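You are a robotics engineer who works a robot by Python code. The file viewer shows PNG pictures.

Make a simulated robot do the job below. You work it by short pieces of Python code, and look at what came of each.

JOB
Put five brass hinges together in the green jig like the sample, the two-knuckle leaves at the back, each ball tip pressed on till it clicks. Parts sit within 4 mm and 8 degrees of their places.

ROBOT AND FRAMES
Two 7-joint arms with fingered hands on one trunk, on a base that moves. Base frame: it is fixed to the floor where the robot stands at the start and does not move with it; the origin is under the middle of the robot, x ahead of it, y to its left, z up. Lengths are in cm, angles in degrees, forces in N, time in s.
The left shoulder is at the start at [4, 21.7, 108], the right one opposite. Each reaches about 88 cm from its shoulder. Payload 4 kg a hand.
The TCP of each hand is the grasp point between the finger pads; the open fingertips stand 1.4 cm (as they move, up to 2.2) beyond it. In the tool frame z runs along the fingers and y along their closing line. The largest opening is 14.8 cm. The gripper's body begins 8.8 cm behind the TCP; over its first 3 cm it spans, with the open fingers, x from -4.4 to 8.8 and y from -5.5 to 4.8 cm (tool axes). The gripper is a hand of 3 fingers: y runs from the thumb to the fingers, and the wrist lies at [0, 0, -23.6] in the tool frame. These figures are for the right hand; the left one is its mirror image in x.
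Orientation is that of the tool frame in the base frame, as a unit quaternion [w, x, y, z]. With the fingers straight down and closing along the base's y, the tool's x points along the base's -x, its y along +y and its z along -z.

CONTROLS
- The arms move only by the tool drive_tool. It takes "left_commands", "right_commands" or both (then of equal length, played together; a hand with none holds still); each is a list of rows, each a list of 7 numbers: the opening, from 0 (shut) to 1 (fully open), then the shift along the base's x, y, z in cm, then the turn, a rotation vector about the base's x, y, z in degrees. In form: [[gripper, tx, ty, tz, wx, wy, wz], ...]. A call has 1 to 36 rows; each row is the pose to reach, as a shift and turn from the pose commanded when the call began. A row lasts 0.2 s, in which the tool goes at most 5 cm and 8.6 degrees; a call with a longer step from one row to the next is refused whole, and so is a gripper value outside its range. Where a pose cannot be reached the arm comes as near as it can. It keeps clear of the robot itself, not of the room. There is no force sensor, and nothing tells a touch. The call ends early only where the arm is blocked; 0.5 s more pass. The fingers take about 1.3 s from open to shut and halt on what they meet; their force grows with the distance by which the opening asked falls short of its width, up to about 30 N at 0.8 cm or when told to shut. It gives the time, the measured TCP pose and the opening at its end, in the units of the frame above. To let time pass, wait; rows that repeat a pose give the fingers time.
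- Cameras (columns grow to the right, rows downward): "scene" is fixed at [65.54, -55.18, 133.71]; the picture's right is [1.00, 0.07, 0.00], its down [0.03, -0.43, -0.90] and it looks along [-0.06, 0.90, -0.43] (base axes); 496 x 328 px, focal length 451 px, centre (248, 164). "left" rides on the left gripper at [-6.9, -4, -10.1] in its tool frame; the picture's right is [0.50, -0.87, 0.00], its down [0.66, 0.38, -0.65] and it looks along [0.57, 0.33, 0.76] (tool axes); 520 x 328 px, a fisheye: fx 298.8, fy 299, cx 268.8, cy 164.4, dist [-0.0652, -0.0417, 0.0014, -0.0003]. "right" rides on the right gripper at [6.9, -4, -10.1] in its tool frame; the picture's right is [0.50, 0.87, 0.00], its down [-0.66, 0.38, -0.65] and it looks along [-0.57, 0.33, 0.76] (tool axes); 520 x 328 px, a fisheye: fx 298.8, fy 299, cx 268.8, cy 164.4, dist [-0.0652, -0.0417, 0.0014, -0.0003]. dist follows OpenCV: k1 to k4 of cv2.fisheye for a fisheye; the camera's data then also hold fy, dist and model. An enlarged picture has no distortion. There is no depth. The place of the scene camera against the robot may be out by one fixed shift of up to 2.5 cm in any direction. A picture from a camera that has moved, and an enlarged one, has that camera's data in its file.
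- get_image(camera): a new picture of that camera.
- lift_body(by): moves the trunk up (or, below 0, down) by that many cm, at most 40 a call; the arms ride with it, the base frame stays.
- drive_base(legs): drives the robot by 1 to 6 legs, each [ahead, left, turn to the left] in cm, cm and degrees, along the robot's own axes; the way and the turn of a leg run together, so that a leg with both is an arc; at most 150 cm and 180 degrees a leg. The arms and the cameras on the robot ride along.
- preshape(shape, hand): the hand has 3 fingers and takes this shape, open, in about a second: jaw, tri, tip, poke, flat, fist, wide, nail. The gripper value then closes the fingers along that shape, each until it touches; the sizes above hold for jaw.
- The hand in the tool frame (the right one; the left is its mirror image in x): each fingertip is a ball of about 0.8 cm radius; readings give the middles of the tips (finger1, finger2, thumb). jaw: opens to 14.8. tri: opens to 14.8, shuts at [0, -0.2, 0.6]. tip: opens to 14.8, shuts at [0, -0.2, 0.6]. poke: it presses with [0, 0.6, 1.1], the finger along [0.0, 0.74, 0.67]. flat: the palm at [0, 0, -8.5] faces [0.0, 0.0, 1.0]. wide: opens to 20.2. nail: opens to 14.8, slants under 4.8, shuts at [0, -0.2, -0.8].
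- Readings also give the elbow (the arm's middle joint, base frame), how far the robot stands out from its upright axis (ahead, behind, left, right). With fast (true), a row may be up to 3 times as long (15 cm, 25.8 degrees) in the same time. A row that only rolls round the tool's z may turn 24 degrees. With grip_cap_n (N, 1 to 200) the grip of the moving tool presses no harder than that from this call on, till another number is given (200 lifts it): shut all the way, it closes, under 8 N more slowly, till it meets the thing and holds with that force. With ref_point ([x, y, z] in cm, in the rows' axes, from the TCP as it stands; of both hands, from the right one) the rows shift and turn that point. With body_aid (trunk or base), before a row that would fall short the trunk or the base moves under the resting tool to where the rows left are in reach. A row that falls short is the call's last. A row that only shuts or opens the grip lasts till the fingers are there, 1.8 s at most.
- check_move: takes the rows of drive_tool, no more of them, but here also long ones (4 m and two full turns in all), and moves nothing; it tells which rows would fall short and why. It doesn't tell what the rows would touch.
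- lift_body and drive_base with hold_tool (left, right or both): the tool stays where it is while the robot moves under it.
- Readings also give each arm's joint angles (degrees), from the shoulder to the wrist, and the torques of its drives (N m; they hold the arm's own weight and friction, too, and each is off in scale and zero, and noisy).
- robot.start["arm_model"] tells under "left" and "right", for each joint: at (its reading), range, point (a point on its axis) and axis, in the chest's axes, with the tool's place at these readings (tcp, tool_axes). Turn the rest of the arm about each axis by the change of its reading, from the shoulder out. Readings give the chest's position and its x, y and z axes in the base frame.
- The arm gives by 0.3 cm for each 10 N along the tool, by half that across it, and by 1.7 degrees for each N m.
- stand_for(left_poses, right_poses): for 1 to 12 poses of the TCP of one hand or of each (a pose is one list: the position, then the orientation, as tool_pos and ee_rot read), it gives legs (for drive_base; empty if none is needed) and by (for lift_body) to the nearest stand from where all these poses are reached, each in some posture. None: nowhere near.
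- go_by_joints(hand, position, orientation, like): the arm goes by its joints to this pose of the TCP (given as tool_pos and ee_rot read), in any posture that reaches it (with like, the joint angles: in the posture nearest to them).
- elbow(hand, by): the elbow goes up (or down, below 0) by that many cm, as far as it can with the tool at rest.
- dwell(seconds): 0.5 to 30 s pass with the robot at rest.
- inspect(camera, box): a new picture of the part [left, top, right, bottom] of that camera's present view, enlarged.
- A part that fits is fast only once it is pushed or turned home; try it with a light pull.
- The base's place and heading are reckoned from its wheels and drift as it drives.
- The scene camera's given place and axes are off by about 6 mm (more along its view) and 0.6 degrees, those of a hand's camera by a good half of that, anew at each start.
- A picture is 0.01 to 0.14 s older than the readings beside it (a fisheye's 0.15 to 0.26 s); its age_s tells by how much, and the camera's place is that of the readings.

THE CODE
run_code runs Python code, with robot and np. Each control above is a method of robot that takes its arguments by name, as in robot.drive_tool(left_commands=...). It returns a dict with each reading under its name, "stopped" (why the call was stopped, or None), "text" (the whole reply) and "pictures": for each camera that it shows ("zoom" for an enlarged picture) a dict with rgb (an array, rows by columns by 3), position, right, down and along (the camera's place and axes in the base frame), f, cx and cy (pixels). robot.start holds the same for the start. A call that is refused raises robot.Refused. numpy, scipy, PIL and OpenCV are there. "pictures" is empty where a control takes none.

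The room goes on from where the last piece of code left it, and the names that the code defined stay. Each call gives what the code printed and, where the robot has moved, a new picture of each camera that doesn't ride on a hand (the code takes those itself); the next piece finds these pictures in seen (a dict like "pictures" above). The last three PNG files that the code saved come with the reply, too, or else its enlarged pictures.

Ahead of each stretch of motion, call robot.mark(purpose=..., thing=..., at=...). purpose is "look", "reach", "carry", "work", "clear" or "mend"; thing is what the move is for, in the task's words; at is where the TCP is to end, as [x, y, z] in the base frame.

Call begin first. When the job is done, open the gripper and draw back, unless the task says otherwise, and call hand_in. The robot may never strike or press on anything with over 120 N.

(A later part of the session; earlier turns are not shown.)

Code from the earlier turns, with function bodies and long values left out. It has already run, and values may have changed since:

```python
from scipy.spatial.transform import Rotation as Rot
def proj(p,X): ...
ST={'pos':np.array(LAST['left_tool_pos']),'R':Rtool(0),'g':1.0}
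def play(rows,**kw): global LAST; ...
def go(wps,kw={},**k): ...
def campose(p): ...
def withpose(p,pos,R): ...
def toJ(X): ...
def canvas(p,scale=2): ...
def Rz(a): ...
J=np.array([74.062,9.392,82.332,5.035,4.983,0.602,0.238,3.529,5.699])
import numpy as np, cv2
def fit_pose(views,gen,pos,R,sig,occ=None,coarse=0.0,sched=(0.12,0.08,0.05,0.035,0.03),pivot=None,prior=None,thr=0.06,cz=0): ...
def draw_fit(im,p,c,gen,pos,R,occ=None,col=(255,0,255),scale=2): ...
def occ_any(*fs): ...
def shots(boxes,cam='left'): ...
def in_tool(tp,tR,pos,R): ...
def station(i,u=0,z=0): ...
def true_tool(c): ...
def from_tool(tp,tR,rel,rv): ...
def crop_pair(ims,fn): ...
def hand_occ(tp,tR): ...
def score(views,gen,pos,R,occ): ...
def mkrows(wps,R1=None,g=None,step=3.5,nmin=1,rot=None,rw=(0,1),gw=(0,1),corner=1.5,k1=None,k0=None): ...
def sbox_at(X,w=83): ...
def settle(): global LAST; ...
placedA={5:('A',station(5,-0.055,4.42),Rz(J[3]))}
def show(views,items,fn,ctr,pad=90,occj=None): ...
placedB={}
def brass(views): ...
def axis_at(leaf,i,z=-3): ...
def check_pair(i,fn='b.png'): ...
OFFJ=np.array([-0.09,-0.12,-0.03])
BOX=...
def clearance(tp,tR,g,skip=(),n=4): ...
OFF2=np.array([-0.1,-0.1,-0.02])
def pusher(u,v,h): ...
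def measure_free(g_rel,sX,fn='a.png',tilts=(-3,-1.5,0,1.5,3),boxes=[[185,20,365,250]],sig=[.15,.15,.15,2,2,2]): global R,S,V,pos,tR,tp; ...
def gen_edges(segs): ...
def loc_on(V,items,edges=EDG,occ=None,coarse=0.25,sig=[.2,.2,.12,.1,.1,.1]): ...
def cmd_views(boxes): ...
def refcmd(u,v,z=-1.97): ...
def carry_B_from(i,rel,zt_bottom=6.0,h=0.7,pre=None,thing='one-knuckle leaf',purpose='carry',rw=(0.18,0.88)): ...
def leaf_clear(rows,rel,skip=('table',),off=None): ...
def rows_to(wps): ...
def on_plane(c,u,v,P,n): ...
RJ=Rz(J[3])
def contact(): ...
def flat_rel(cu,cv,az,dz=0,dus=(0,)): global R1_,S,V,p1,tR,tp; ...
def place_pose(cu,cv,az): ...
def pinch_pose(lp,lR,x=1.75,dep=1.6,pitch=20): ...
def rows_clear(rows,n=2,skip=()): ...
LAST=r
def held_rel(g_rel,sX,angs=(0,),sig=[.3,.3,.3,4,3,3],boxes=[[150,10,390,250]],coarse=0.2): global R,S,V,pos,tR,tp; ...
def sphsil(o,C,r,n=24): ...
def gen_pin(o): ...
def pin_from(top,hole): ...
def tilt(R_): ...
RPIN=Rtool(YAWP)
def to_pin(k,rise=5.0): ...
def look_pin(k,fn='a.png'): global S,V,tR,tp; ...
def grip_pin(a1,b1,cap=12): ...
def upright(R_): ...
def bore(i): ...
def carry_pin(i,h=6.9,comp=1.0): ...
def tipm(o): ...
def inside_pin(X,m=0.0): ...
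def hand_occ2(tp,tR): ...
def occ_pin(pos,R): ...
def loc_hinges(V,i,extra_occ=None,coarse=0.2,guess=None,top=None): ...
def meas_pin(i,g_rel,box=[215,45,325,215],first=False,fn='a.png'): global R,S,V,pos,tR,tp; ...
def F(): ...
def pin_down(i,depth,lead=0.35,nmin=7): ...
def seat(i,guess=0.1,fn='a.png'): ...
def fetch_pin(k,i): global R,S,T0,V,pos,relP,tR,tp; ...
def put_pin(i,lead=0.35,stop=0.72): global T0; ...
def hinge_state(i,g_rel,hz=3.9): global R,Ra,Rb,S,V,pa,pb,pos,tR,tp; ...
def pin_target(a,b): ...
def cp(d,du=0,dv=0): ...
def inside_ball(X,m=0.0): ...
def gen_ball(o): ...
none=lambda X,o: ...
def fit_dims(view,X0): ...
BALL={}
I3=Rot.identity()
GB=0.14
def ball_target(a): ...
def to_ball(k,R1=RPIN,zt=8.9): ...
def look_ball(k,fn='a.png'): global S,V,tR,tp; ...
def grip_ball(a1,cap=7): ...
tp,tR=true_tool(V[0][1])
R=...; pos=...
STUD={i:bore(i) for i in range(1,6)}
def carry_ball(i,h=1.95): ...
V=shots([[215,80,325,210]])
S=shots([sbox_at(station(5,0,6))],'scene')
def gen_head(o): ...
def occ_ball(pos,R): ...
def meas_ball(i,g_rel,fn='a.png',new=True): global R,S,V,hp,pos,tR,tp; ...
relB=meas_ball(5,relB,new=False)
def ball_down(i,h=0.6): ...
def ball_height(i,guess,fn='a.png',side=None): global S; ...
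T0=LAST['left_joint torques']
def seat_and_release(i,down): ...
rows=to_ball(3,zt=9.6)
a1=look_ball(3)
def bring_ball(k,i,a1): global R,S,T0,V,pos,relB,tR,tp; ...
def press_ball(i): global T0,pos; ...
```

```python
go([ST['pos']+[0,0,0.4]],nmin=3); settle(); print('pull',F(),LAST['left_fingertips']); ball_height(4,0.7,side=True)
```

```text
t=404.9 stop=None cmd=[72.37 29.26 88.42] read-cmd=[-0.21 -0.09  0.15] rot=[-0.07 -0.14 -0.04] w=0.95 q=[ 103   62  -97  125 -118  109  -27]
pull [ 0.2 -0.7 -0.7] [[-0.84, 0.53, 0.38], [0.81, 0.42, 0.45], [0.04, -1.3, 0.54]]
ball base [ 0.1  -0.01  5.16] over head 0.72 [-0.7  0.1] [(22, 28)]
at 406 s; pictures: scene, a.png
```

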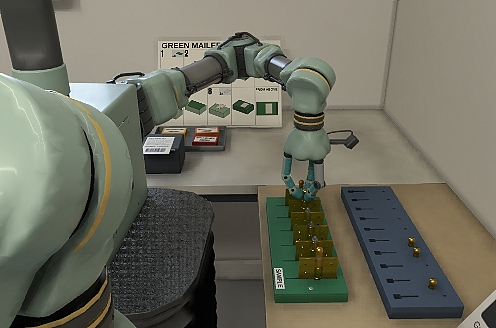

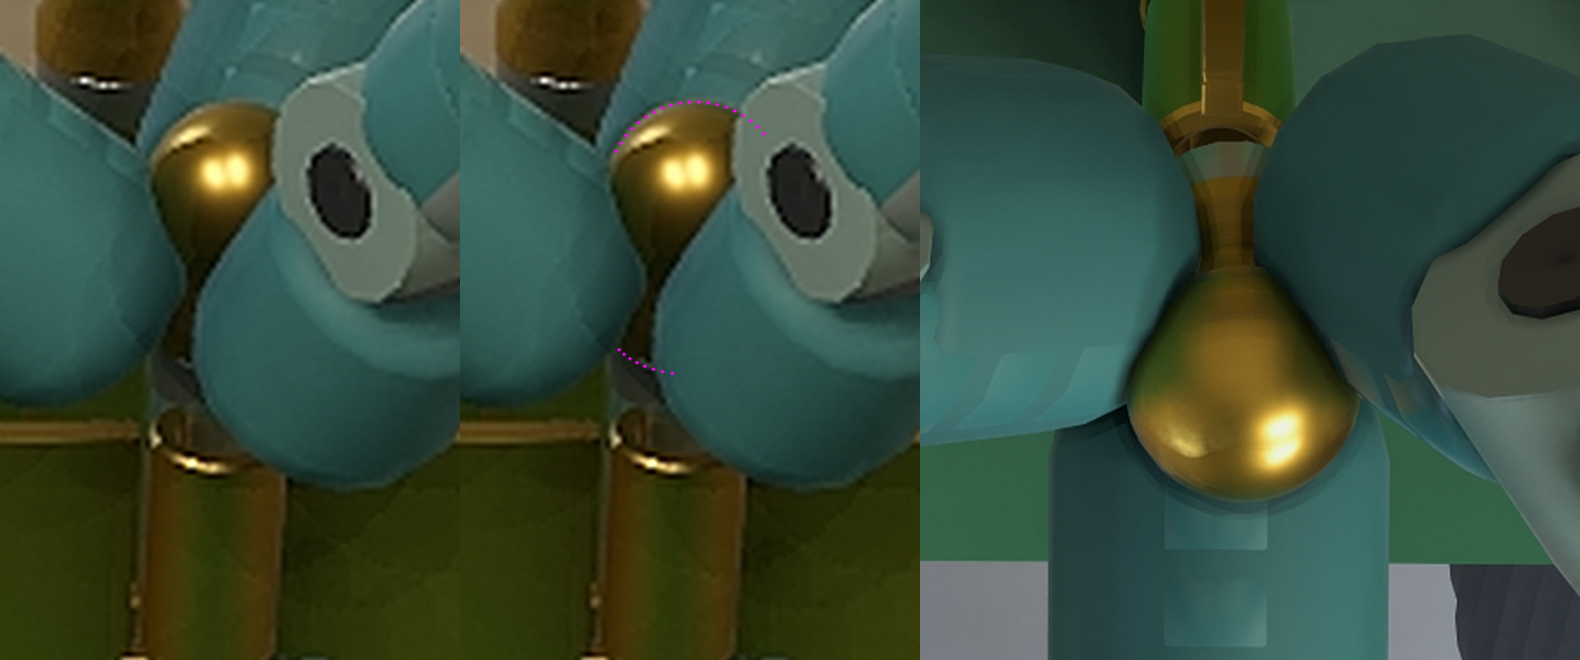

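```python
def finish_ball(i):
    down=max(0,min(0.35,ST['pos'][2]-88.1))
    rows=mkrows([ST['pos']+[0,0,-down]],nmin=2); rows.append([0.22]+rows[-1][1:])
    robot.mark(purpose='clear',thing='ball tip',at=(ST['pos']+[0,0,3]).tolist())
    play(rows); print(F(),LAST['left_fingertips']); BOX[f'k{i}']=([-0.63,i*J[4]-0.63,0],[0.63,i*J[4]+0.63,6.65])
    assert min(np.hypot(t[0],t[1]) for t in LAST['left_fingertips'])>1.7
def after(i,fn='b.png'):
    placedA[i],placedB[i]=check_pair(i,fn)
    S=shots([sbox_at(station(i,0,5.5))],'scene'); W=brass(S)
    cands=[fit_pose(W,gen_ball,station(i,0,4.77+dz),I3,[.2,.005,.3,.01,2,.01],none,coarse=0.2,sched=(0.08,0.05,0.03,0.02),pivot=station(i,0,6)) for dz in (0,0.2,0.4)]
    a,b,inf=max(cands,key=lambda c_:score(W,gen_ball,c_[0],c_[1],none)); print('ball',i,axis_at((0,a,b),i,0).round(2),tilt(b),inf['inl'])
finish_ball(4)
rows=to_ball(2,zt=9.6); print([clearance(ST['pos']+OFF2+r_[1:4],Rot.from_rotvec(np.radians(r_[4:]))*ST['R'],r_[0],n=1)[0] for r_ in rows])
print(clearance(ball_target(BALL[2]),RPIN,GB))
```

```text
t=407.0 stop=None cmd=[72.37 29.26 88.1 ] read-cmd=[-0.25  0.03  0.16] rot=[-0.03  0.11 -0.04] w=3.17 q=[ 102   62  -97  125 -118  109  -27]
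[ 0.4 -0.  -1.4] [[-2.01, 1.17, 0.63], [1.98, 1.18, 0.48], [-0.03, -2.39, 0.63]]
[('h4', 0.36), ('k4', 0.87), ('k4', 1.58), ('k4', 2.42), ('h3', 3.94), ('h3', 5.27), ('ball2', 7.56), ('ball2', 6.2), ('ball2', 5.49), ('ball1', 3.38), ('ball2', 1.59), ('ball2', 0.87), ('ball2', 0.76)]
[('ball1', -0.01), ('ball2', 0.07), ('tray', 0.25), ('table', 2.78)]
at 407 s; pictures: scene
```

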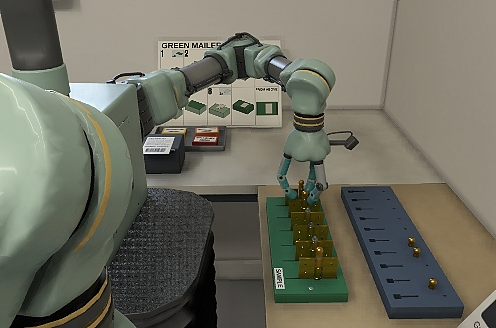

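```python
play(rows); settle(); a1=look_ball(2); after(4,'c.png')
assert np.linalg.norm(a1-BALL[2])<0.35
bring_ball(2,3,a1)
```

```text
t=410.2 stop=None cmd=[92.93 19.8  86.33] read-cmd=[-0.31 -0.06 -0.07] rot=[-0.   -0.   -0.15] w=2.2 q=[  98   29 -100   74 -114  103  -43]
ball in hand view [19.49  8.58  0.51] [-0.17 -0.16  0.01 -0.   -0.    0.  ] [(43, 85)]
A [(139, 197)] top [ 5.100e-02 -1.000e-03  4.414e+00] bottom knuckle [ 0.044  0.037 -1.586] bottom outer [ 3.449  0.051 -1.59 ] tilt [0.36 0.07 0.24]
B [(126, 152)] top [5.700e-02 2.000e-03 4.431e+00] bottom knuckle [ 0.112  0.027 -1.569] bottom outer [-3.293  0.046 -1.6  ] tilt [ 0.24 -0.53 -0.31]
ball 4 [ 0.08 -0.01  4.8 ] [-1.4  0.1] [(84, 90)]
t=413.2 stop=None cmd=[92.8  19.68 84.34] read-cmd=[-0.25  0.13 -0.02] rot=[-0.   -0.   -0.04] w=1.08 q=[  96   29 -100   74 -115  102  -42]
[[-1.12, 0.54, 0.63], [0.97, 0.62, 0.47], [-0.02, -1.38, 0.58]] 1.1
[19.36  8.63  0.52] [-0.2  0. ] [(30, 46)] (array([-0.129,  0.1  , -1.637]), array([ -0.1 ,  -0.17, -35.09]))
t=417.0 stop=None cmd=[72.95 24.35 90.13] read-cmd=[-0.11 -0.04  0.08] rot=[ 0.03 -0.11 -0.04] w=1.11 q=[ 105   54  -96  125 -115  109  -20]
[[-0.99, 0.58, 0.56], [0.88, 0.42, 0.49], [0.04, -1.22, 0.49]]
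head by scene [ 0.06 -0.    4.45] [(98, 126)] hand [-0.05 -0.06 -0.  ] [(64, 118)]
base - head [0.17 0.06 2.02] tilt [-1.8 -0.5] [(36, 39), (15, 37)] [-0.002  0.02  -1.468]
at 417 s; pictures: scene, c.png, b.png, a.png
```

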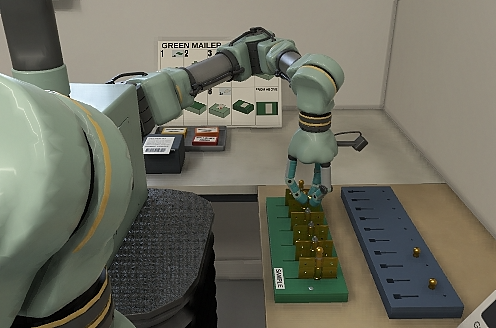

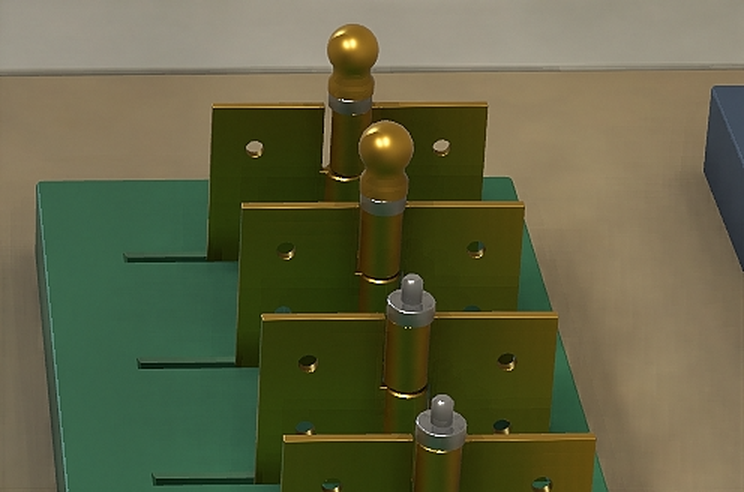

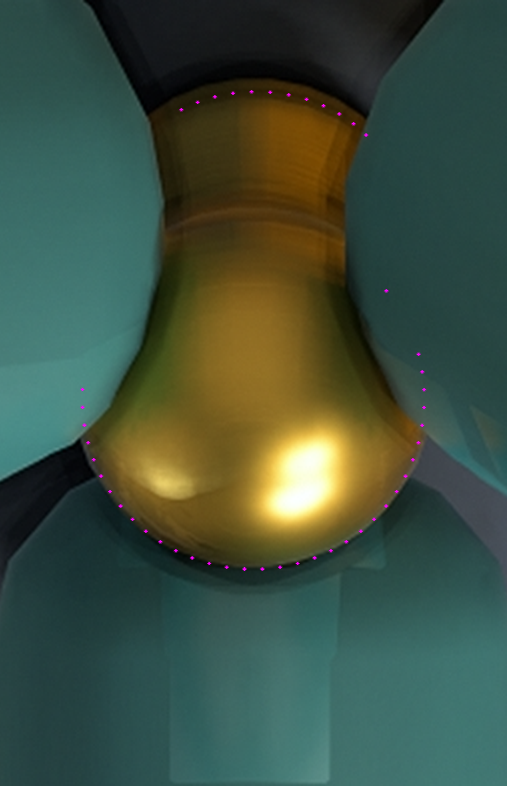

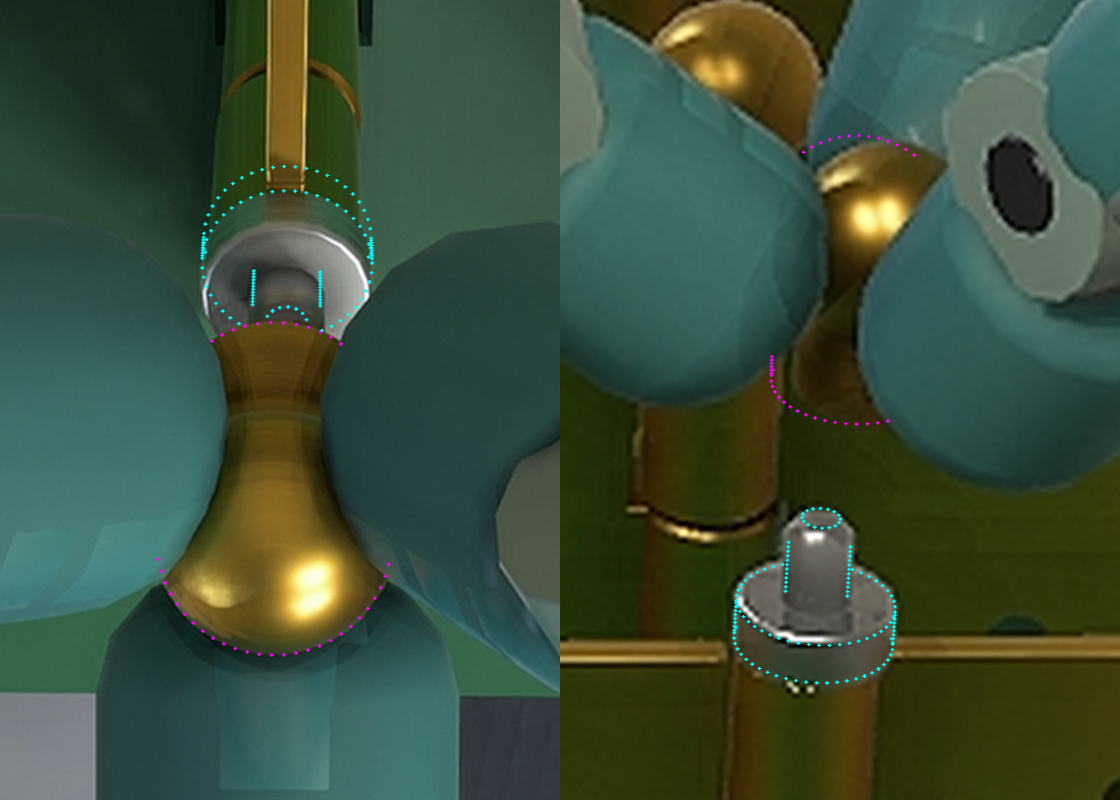

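```python
def meas_ball(i,g_rel,fn='a.png',new=True):
    global V,S,tp,tR,pos,R,hp
    if new: V=shots([[215,80,325,210]]); S=shots([sbox_at(station(i,0,6))],'scene')
    t0,tR=true_tool(V[0][1]); t1=ST['pos']+OFFJ; g=from_tool(t1,tR,*g_rel)
    V0=[(p,withpose(c,c['position']+t1-t0,campose(c)[1])) for p,c in V]
    occ=occ_any(hand_occ(t1,tR),occ_ball(*g))
    hp,_,inf=fit_pose(S,gen_head,STUD[i],I3,[.2,.005,.15,.01,.01,.01],occ,coarse=0.15,cz=0.15,sched=(0.06,0.04,0.03,0.02)); print('head by scene',axis_at((0,hp,I3),i,0).round(2),inf['inl'])
    out=[]
    for du in (-0.45,-0.3,-0.15,0,0.15,0.3):
        h2,_,inf=fit_pose(V0,gen_head,hp+RJ.apply([du,-0.06,0]),I3,[.3,.3,.03,.01,.01,.01],occ,coarse=0.075,sched=(0.06,0.04,0.03,0.02))
        V1=[(p,withpose(c,c['position']+hp-h2,campose(c)[1])) for p,c in V0]; t2=t1+hp-h2; g=from_tool(t2,tR,*g_rel); o2=hand_occ(t2,tR); W=brass(V1+S)
        a,b,inf2=fit_pose(W,gen_ball,g[0],g[1],[.2,.2,.2,2.5,2.5,.01],o2,coarse=0.1,cz=0.1,sched=(0.08,0.05,0.03,0.02),pivot=g[0]+[0,0,1.2])
        s1=score(V1,gen_head,hp,I3,occ_any(o2,occ_ball(a,b))); s2=score(W,gen_ball,a,b,o2); out.append((s1+s2,V1,t2,a,b,o2))
        print('  ',(h2-hp).round(2),Rz(-J[3]).apply(a-hp).round(2),tilt(b),round(s1,2),round(s2,2),inf['inl'],inf2['inl'])
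    _,V,tp,pos,R,occ=max(out,key=lambda x:x[0]); rel_=in_tool(tp,tR,pos,R)
    print('base - head',Rz(-J[3]).apply(pos-hp).round(2),'tilt',tilt(R),rel_[0])
    ims=[]
    for (p,c),sc_ in ((V[0],2),(S[0],5)):
        im=canvas(p,sc_); draw_fit(im,p,c,gen_ball,pos,R,occ,scale=sc_); draw_fit(im,p,c,gen_head,hp,I3,occ_any(occ,occ_ball(pos,R)),(0,255,255),scale=sc_)
        u,v=(proj(c,(pos+hp)/2+[0,0,0.9])[0]*sc_).astype(int); ims.append(im[max(v-400,0):v+400,max(u-280,0):u+280])
    crop_pair(ims,fn); return rel_
RELB=(np.array([0,0.02,-1.48]),np.array([0,0,-35.06]))
relB=meas_ball(3,RELB,new=False)
```

```text
head by scene [ 0.06 -0.    4.45] [(98, 126)]
   [-0.44 -0.1   0.  ] [0.63 0.05 2.14] [-0.1 -0.3] 0.23 0.46 [(46, 72)] [(36, 38), (4, 34)]
   [-0.26 -0.06 -0.  ] [0.36 0.03 1.99] [-2.6 -0.5] 0.2 0.54 [(60, 96)] [(35, 39), (34, 38)]
   [-0.25 -0.06 -0.  ] [0.35 0.03 2.  ] [-2.7 -0.4] 0.21 0.55 [(60, 97)] [(35, 39), (35, 39)]
   [-0.05 -0.06 -0.  ] [0.17 0.06 2.03] [-1.7 -0.5] 0.14 0.52 [(63, 115)] [(36, 39), (17, 37)]
   [-0.02 -0.03  0.  ] [0.15 0.03 2.06] [-1.2 -0.5] 0.1 0.51 [(59, 119)] [(36, 39), (17, 36)]
   [0.26 0.06 0.  ] [-0.12 -0.04  2.08] [-1.  -0.4] 0.06 0.4 [(28, 132)] [(36, 39), (5, 36)]
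base - head [0.35 0.03 2.  ] tilt [-2.7 -0.4] [-0.009  0.018 -1.494]
at 417 s; pictures: a.png
```

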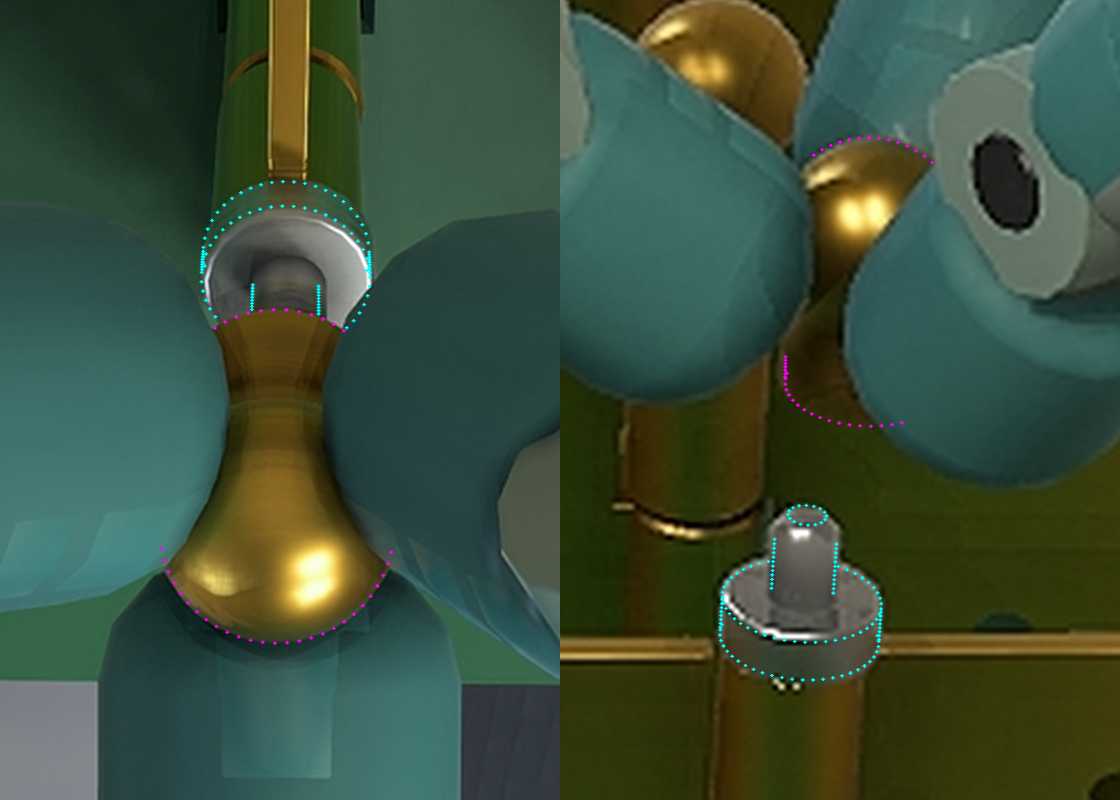

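```python
def press_ball(i):
    global T0,pos
    pos=pos+RJ.apply([tilt(R)[0]*0.01,0,0]); T0=LAST['left_joint torques']
    ball_down(i); f=F(); print('on the stud',f)
    if np.linalg.norm(f)>2.5: print('not on'); ball_height(i,0.8,side=True); return
    robot.mark(purpose='work',thing='ball tip',at=(ST['pos']+[0,0,-0.8]).tolist())
    go([ST['pos']+[0,0,-1.85]],nmin=6,kw=dict(grip_cap_n=20)); f=F(); print('press',f,LAST['left_fingertips'])
    go([ST['pos']+[0,0,1.5]],nmin=5); settle(); print('pull',F(),LAST['left_fingertips']); ball_height(i,0.7,side=True)
press_ball(3)
```

```text
t=418.7 stop=None cmd=[72.63 24.29 88.74] read-cmd=[-0.22  0.01  0.3 ] rot=[-0.04 -0.25 -0.04] w=1.13 q=[ 103   54  -97  126 -116  108  -18]
on the stud [-0.6  0.   6.8]
not on
ball base [-0.05  0.01  5.38] over head 0.93 [-0.7  0.1] [(25, 29)]
at 419 s; pictures: scene, a.png
```

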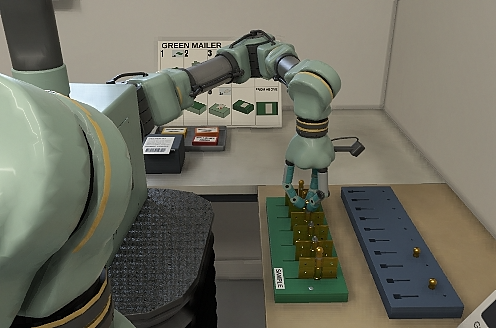

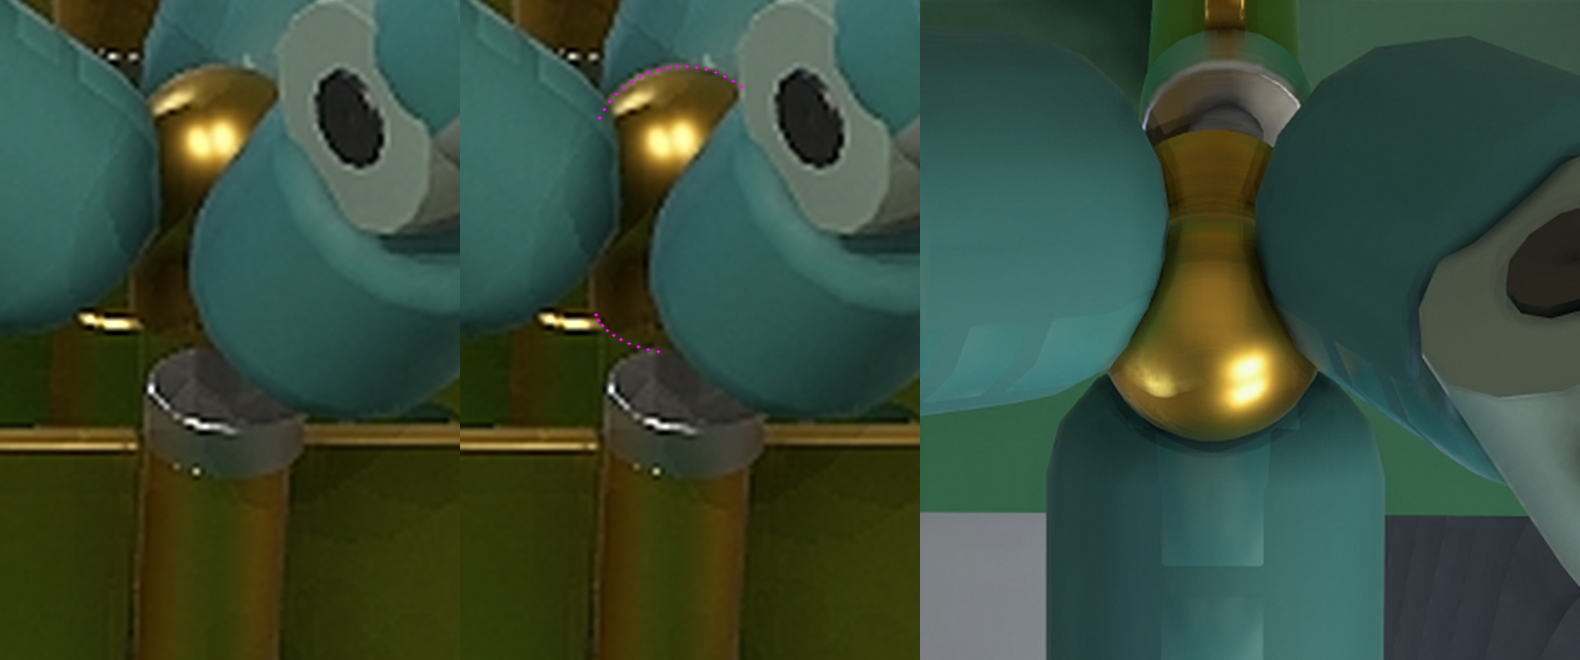

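```python
relB=meas_ball(3,(np.array([0,0.02,-1.25]),RELB[1]))
```

```text
head by scene [ 0.05 -0.    4.39] [(43, 62)]
   [-0.45 -0.06  0.  ] [ 0.36 -0.01  0.88] [ 0.6 -0.7] 0.15 0.48 [(19, 29)] [(35, 38), (14, 33)]
   [-0.19 -0.15 -0.  ] [0.1  0.09 0.86] [ 0.2 -0.2] 0.16 0.46 [(24, 36)] [(35, 39), (11, 32)]
   [-0.19 -0.15 -0.  ] [0.1  0.09 0.86] [ 0.2 -0.2] 0.16 0.47 [(24, 36)] [(35, 39), (11, 32)]
   [ 0.08 -0.15 -0.  ] [-0.13  0.12  0.92] [ 1.1 -0.2] 0.17 0.56 [(37, 78)] [(34, 40), (26, 31)]
   [ 0.07 -0.04 -0.  ] [-0.1   0.01  0.98] [ 1.8 -0.4] 0.13 0.56 [(28, 77)] [(33, 39), (19, 31)]
   [ 0.26 -0.09 -0.  ] [-0.33  0.08  0.91] [ 1.1 -0.5] 0.13 0.5 [(53, 115)] [(34, 39), (11, 32)]
base - head [-0.13  0.12  0.92] tilt [ 1.1 -0.2] [ 0.118 -0.054 -1.226]
at 419 s; pictures: a.png
```

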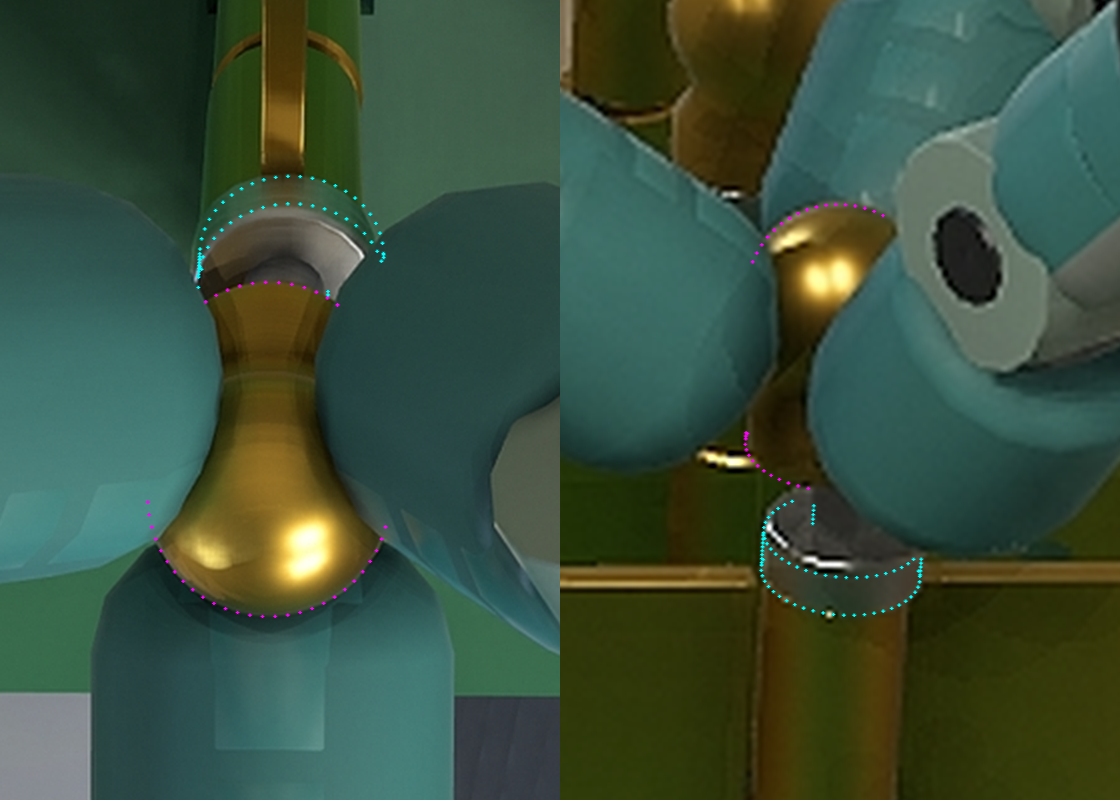

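```python
P0=ST['pos'].copy(); sh=RJ.apply([0.13,-0.07,0])
robot.mark(purpose='mend',thing='ball tip',at=(P0+sh).tolist())
rows=[[0,*map(float,sh*f+[0,0,z]),0,0,0] for f,z in ((0,0.3),(0.5,0.5),(1,0.5),(1,0.35),(1,0.1),(1,0))]
play(rows); f=F(); print(f)
def press_home(i):
    robot.mark(purpose='work',thing='ball tip',at=(ST['pos']+[0,0,-0.8]).tolist())
    go([ST['pos']+[0,0,-1.85]],nmin=6,kw=dict(grip_cap_n=20)); f=F(); print('press',f,LAST['left_fingertips'])
    go([ST['pos']+[0,0,1.5]],nmin=5); settle(); print('pull',F(),LAST['left_fingertips']); ball_height(i,0.7,side=True)
if np.linalg.norm(f)<2.5: press_home(3)
else: ball_height(3,0.8,side=True)
```

```text
t=420.2 stop=None cmd=[72.77 24.23 88.74] read-cmd=[-0.27  0.01  0.04] rot=[ 0.03 -0.11 -0.04] w=1.13 q=[ 103   54  -97  126 -116  107  -18]
[-0.2  0.2  1.2]
t=421.5 stop=None cmd=[72.77 24.23 86.89] read-cmd=[-0.17 -0.17  0.91] rot=[-0.08 -0.51 -0.04] w=1.31 q=[ 101   54  -97  126 -118  106  -17]
press [-1.8  0.8 19. ] [[-0.92, 0.69, 0.32], [0.86, 0.19, 0.39], [-0.04, -0.91, 0.34]]
t=423.0 stop=None cmd=[72.77 24.23 88.39] read-cmd=[-0.2  -0.01  0.03] rot=[-0.11 -0.03  0.1 ] w=1.05 q=[ 102   54  -97  126 -117  107  -18]
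pull [ 0.  -0.1  0.2] [[-0.82, 0.68, 0.45], [0.86, 0.09, 0.33], [0.05, -0.96, 0.41]]
ball base [-0.    0.    5.36] over head 0.97 [-0.  0.] [(19, 19)]
at 424 s; pictures: scene, a.png
```

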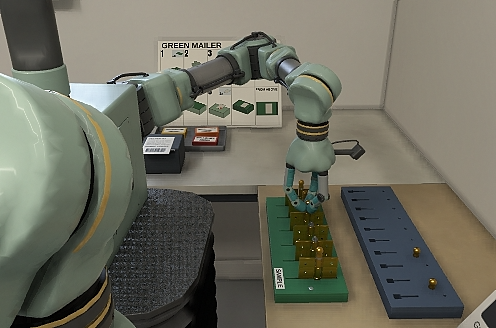

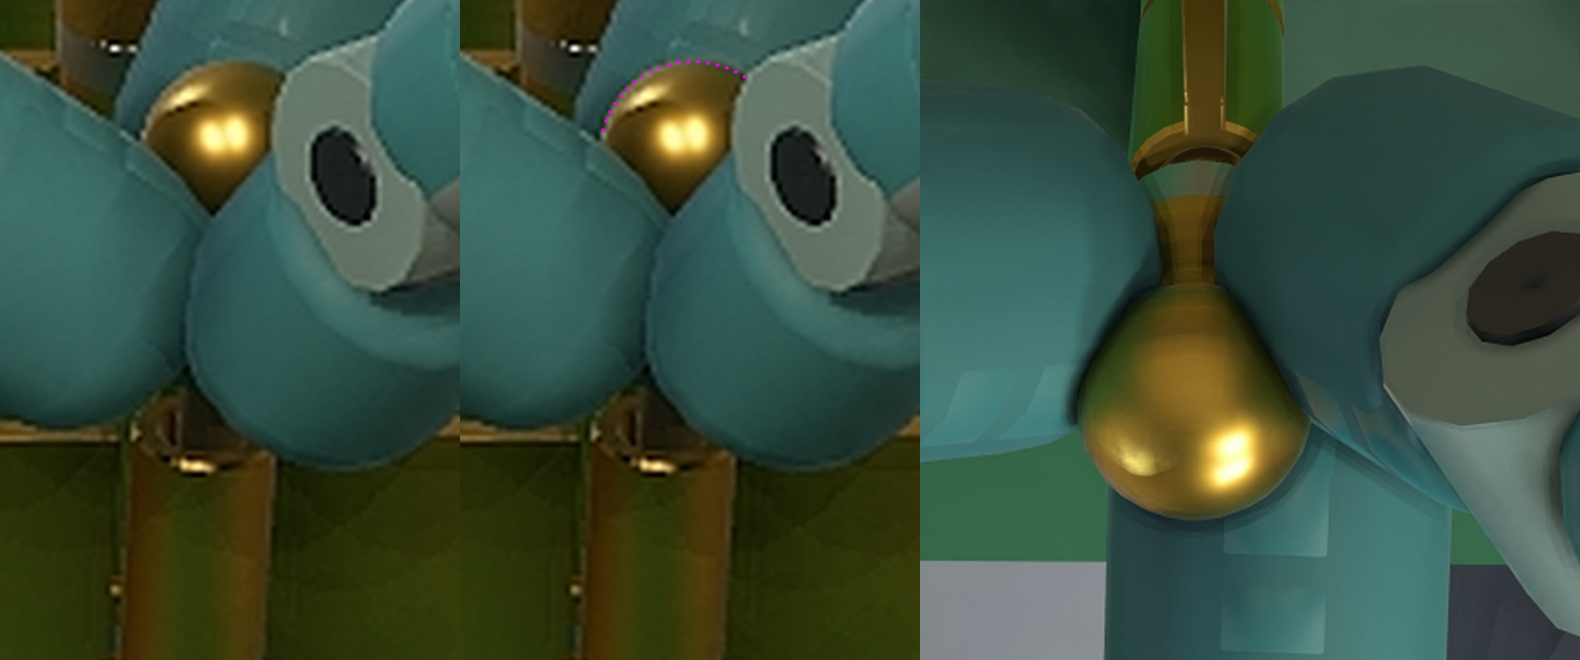

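```python
finish_ball(3)
def bring_ball(k,i,a1):
    global V,S,tp,tR,pos,R,relB,T0
    grip_ball(a1*0.8+BALL[k]*0.2); assert 0.8<LAST['left_grip_width']<1.45
    V=cmd_views([[225,120,315,210]]); tp,tR=true_tool(V[0][1]); occ=hand_occ(tp,tR)
    pos,R,inf=fit_pose(brass(V),gen_ball,a1,I3,[.2,.2,.03,1,1,.01],occ,coarse=0.1,sched=(0.08,0.05,0.03,0.02),pivot=a1+[0,0,1.2]); relB=in_tool(tp,tR,pos,R); print(toJ(pos).round(2),tilt(R),inf['inl'],relB)
    relB=(relB[0]+[0.12,-0.06,0.15],relB[1]); pos,R=from_tool(tp,tR,*relB)
    del BOX[f'ball{k}']; play(carry_ball(i,h=1.65),grip_cap_n=14); settle(); T0=LAST['left_joint torques']; print(LAST['left_fingertips'])
    relB=meas_ball(i,relB)
rows=to_ball(1,zt=9.6); print([clearance(ST['pos']+OFF2+r_[1:4],Rot.from_rotvec(np.radians(r_[4:]))*ST['R'],r_[0],n=1)[0] for r_ in rows])
play(rows); settle(); a1=look_ball(1,'b.png'); after(3,'c.png')
assert np.linalg.norm(a1-BALL[1])<0.35
bring_ball(1,2,a1)
```

```text
t=425.3 stop=None cmd=[72.77 24.23 88.1 ] read-cmd=[-0.15 -0.17  0.08] rot=[-0.11 -0.03 -0.04] w=3.22 q=[ 102   54  -97  126 -117  107  -17]
[-0.1 -0.2  0.3] [[-1.98, 1.22, 0.63], [2.11, 1.21, 0.57], [0.08, -2.42, 0.71]]
[('h3', 0.36), ('k3', 0.8), ('k3', 1.58), ('k3', 2.18), ('h2', 4.03), ('h2', 5.17), ('h2', 7.33), ('ball1', 6.15), ('ball1', 5.42), ('ball1', 3.3), ('ball1', 1.56), ('ball1', 0.86), ('ball1', 0.76)]
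t=428.3 stop=None cmd=[93.05 16.47 86.33] read-cmd=[-0.29 -0.04  0.08] rot=[ 0.  -0.   0.1] w=1.99 q=[  98   25 -100   72 -114  103  -41]
ball in hand view [19.32  5.32  0.52] [-0.16 -0.09  0.02 -0.   -0.    0.  ] [(62, 85)]
A [(119, 176)] top [-0.073  0.006  4.357] bottom knuckle [-0.03   0.034 -1.642] bottom outer [ 3.375  0.074 -1.618] tilt [ 0.27 -0.41  0.67]
B [(139, 183)] top [-0.074  0.009  4.358] bottom knuckle [-0.047  0.032 -1.641] bottom outer [-3.452  0.049 -1.657] tilt [ 0.22 -0.26 -0.29]
ball 3 [-0.05  0.    4.76] [ 1.6 -0.1] [(84, 90)]
t=431.9 stop=None cmd=[92.92 16.4  84.35] read-cmd=[-0.27 -0.03  0.18] rot=[-0.11 -0.03 -0.04] w=0.57 q=[  96   25 -100   73 -114  101  -39]
[[-1.19, 0.74, 0.66], [0.88, 0.52, 0.65], [-0.07, -1.1, 0.6]] 0.57
Traceback (most recent call last):
  File "code174", line 13, in <module>
    bring_ball(1,2,a1)
    ~~~~~~~~~~^^^^^^^^
  File "code174", line 4, in bring_ball
    grip_ball(a1*0.8+BALL[k]*0.2); assert 0.8<LAST['left_grip_width']<1.45
                                          ^^^^^^^^^^^^^^^^^^^^^^^^^^^^^^^^
AssertionError
at 432 s; pictures: scene, b.png, c.png
```

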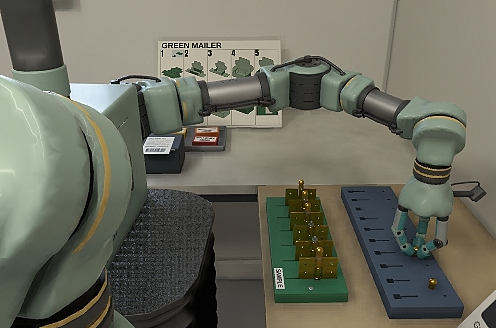

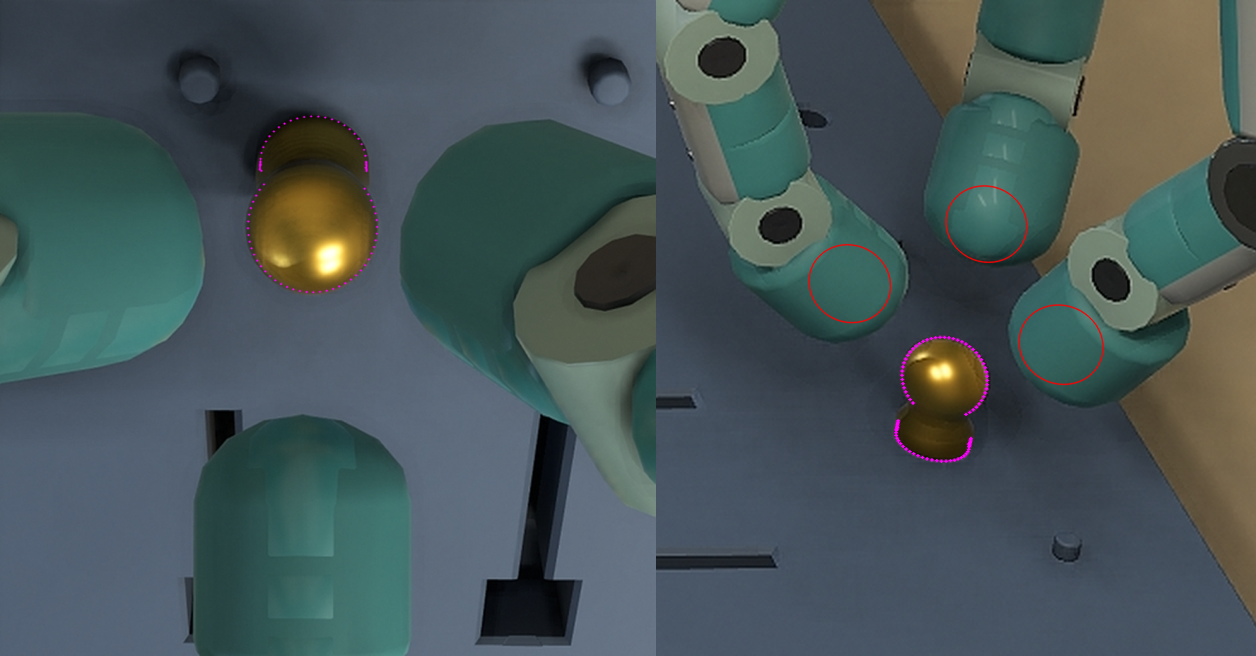

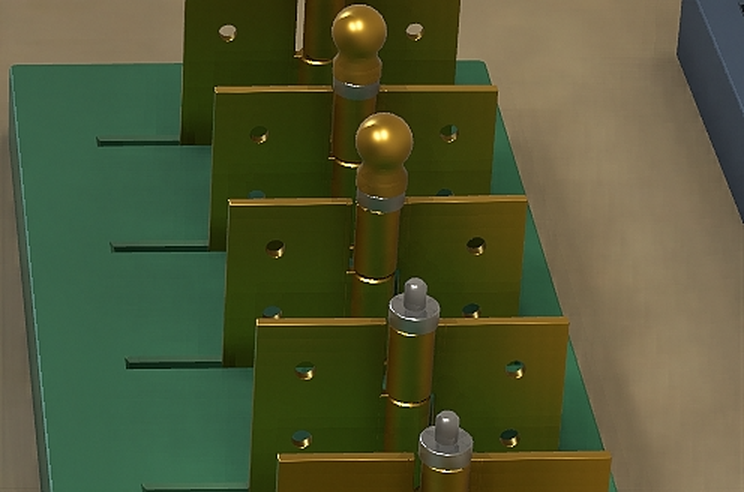

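```python
V=cmd_views([[225,120,315,210]]); tp,tR=true_tool(V[0][1]); S=shots([sbox_at(a1+[0,0,1])],'scene'); occ=hand_occ(tp,tR)
pos,R,inf=fit_pose(brass(V),gen_ball,a1,I3,[.2,.2,.03,1,1,.01],occ,coarse=0.25,sched=(0.08,0.05,0.03,0.02),pivot=a1+[0,0,1.2]); relB=in_tool(tp,tR,pos,R); print(toJ(pos).round(2),tilt(R),inf['inl'],relB)
im=canvas(V[0][0]); draw_fit(im,*V[0],gen_ball,pos,R,occ)
crop_pair([cv2.resize(im,(656,656),interpolation=cv2.INTER_AREA),canvas(S[0][0],4)[330:986,660:1320]],'a.png')
```

```text
[19.46  5.51  0.54] [-1.3  0.5] [(36, 40)] (array([ 0.175,  0.101, -1.626]), array([ -0.71,  -1.3 , -35.01]))
at 432 s; pictures: a.png
```

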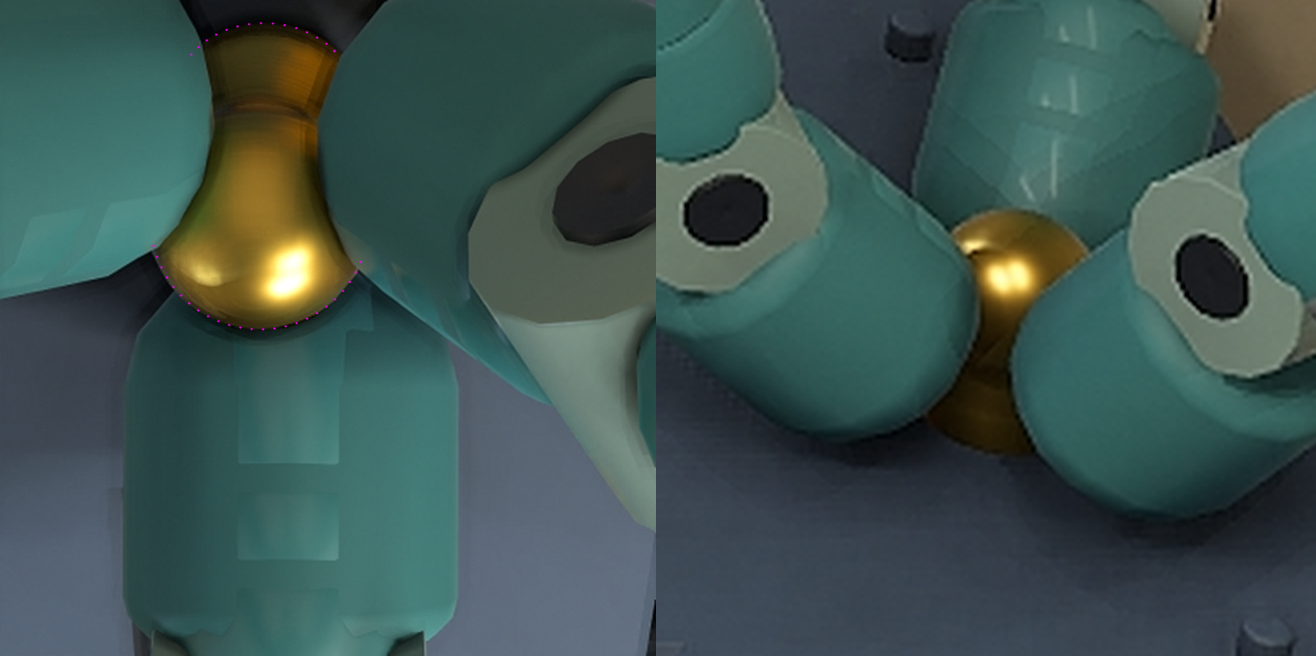

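```python
relB=(relB[0]+[0.05,-0.03,0.12],relB[1]); pos,R=from_tool(tp,tR,*relB)
del BOX['ball1']; play(carry_ball(2,h=1.65),grip_cap_n=14); settle(); T0=LAST['left_joint torques']; print(LAST['left_fingertips'])
relB=meas_ball(2,relB)
```

```text
t=435.4 stop=None cmd=[73.13 19.19 89.8 ] read-cmd=[-0.18 -0.02 -0.  ] rot=[ 0.03 -0.11 -0.04] w=0.61 q=[ 101   46  -93  125 -116  109  -11]
[[-1.19, 0.74, 0.66], [0.88, 0.52, 0.65], [0.0, -0.94, 0.58]]
head by scene [ 0.05 -0.    4.43] [(100, 126)]
   [-0.36 -0.13  0.  ] [0.33 0.08 1.57] [-2.2  1.4] 0.25 0.55 [(52, 69)] [(34, 37), (15, 36)]
   [-0.17 -0.1   0.  ] [0.28 0.06 1.83] [1.6 1.4] 0.25 0.5 [(58, 89)] [(34, 41), (16, 39)]
   [-0.17 -0.1   0.  ] [0.28 0.06 1.83] [1.6 1.4] 0.25 0.5 [(57, 89)] [(34, 41), (16, 39)]
   [ 0.01 -0.11 -0.  ] [0.02 0.09 1.7 ] [-0.4  1.4] 0.16 0.49 [(66, 110)] [(34, 37), (11, 36)]
   [ 0.01 -0.11 -0.  ] [0.03 0.09 1.7 ] [-0.3  1.4] 0.16 0.49 [(66, 110)] [(34, 37), (12, 36)]
   [ 0.24 -0.05 -0.  ] [-0.27  0.06  1.58] [-2.1  1.5] 0.08 0.38 [(41, 131)] [(34, 37), (8, 35)]
base - head [0.33 0.08 1.57] tilt [-2.2  1.4] [ 0.175  0.086 -1.607]
at 436 s; pictures: scene, a.png
```

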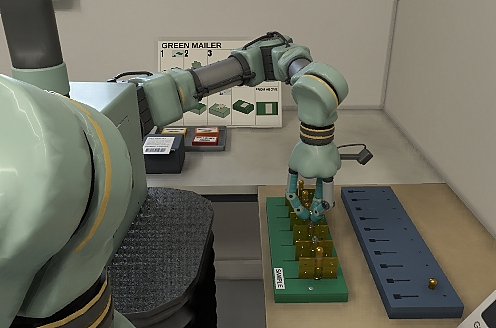

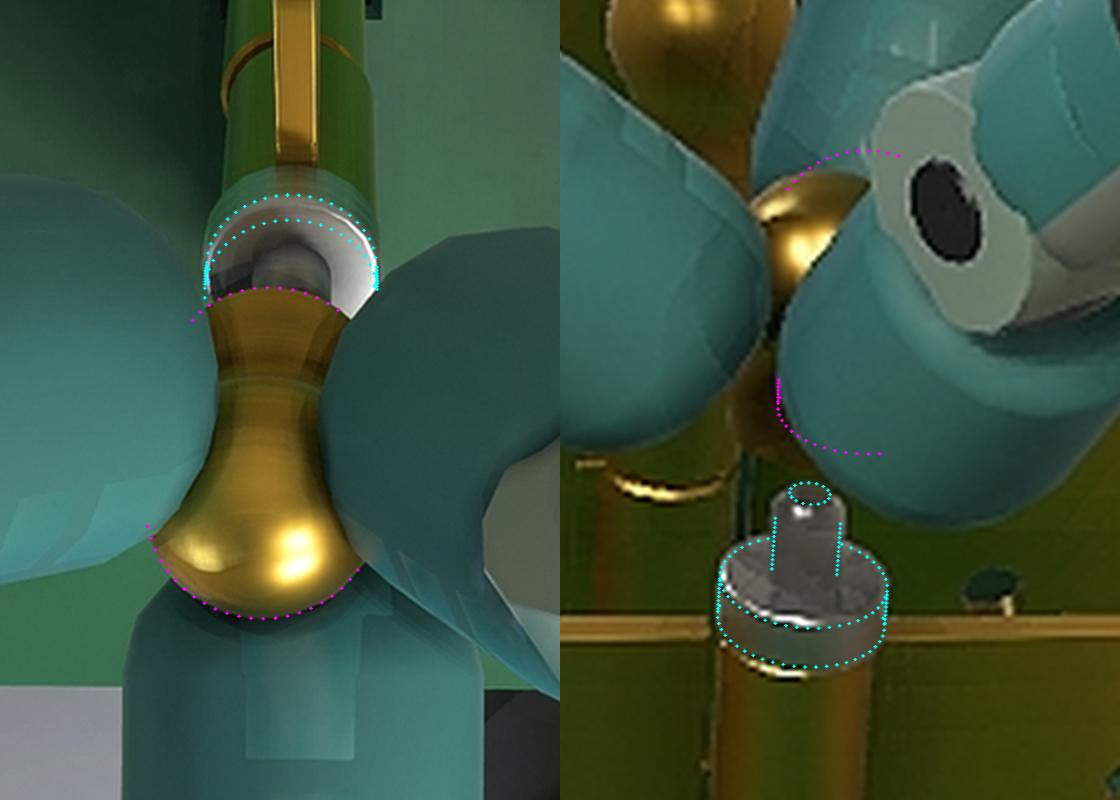

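```python
def refit_ball(i,off,tl=(0,0),fn='a.png'):
    """the ball from a guess; the hand camera is moved so that its picture agrees with the scene's"""
    global V,tp,pos,R
    occ=hand_occ(tp,tR); a=RJ.apply([np.tan(np.radians(tl[0])),np.tan(np.radians(tl[1])),1]); R0=Rot.align_vectors([a/np.linalg.norm(a)],[[0,0,1]])[0]
    out=[]
    for du in (-0.3,-0.15,0,0.15,0.3):
        h2,_,inf=fit_pose(V,gen_head,hp+RJ.apply([du,0,0]),I3,[.3,.3,.03,.01,.01,.01],occ_any(occ,occ_ball(pos,R)),sched=(0.06,0.04,0.03,0.02))
        V1=[(p,withpose(c,c['position']+hp-h2,campose(c)[1])) for p,c in V]; t2=tp+hp-h2; o2=hand_occ(t2,tR); W=brass(V1+S)
        a,b,inf2=fit_pose(W,gen_ball,hp+RJ.apply(off),R0,[.1,.1,.1,2.5,2.5,.01],o2,sched=(0.08,0.05,0.03,0.02),pivot=hp+RJ.apply(off)+[0,0,1.2])
        s1=score(V1,gen_head,hp,I3,occ_any(o2,occ_ball(a,b))); s2=score(W,gen_ball,a,b,o2); out.append((s1+s2,V1,t2,a,b,o2))
        print('  ',(h2-hp).round(2),Rz(-J[3]).apply(a-hp).round(2),tilt(b),round(s1,2),round(s2,2),inf['inl'],inf2['inl'])
    _,V,tp,pos,R,occ=max(out,key=lambda x:x[0]); print('base - head',Rz(-J[3]).apply(pos-hp).round(2),'tilt',tilt(R),in_tool(tp,tR,pos,R)[0])
    ims=[]
    for (p,c),sc_ in ((V[0],2),(S[0],5)):
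        im=canvas(p,sc_); im=(255*(im/255.)**0.7).astype(np.uint8); draw_fit(im,p,c,gen_ball,pos,R,occ,scale=sc_); draw_fit(im,p,c,gen_head,hp,I3,occ_any(occ,occ_ball(pos,R)),(0,255,255),scale=sc_)
        u,v=(proj(c,(pos+hp)/2+[0,0,0.9])[0]*sc_).astype(int); ims.append(im[max(v-400,0):v+400,max(u-280,0):u+280])
    crop_pair(ims,fn)
refit_ball(2,[0.03,0.07,1.45],(-3,1))
```

```text
[-0.28 -0.07 -0.  ] [0.07 0.07 1.42] [-2.3  0.9] 0.13 0.24 [(17, 37)] [(7, 47), (24, 39)]
   [-0.07 -0.02 -0.01] [0.07 0.06 1.43] [-3.5  1. ] 0.21 0.25 [(42, 61)] [(4, 42), (28, 39)]
   [ 0. -0.  0.] [0.07 0.07 1.42] [-1.9  0.6] 0.23 0.29 [(52, 68)] [(9, 40), (30, 38)]
   [0.2  0.03 0.  ] [0.07 0.07 1.43] [-4.8  1.5] 0.25 0.55 [(57, 88)] [(36, 39), (29, 36)]
   [0.21 0.03 0.  ] [0.06 0.08 1.44] [-4.8  1.5] 0.24 0.55 [(57, 89)] [(35, 39), (28, 36)]
base - head [0.07 0.07 1.43] tilt [-4.8  1.5] [ 0.122  0.117 -1.737]
at 436 s; pictures: a.png
```

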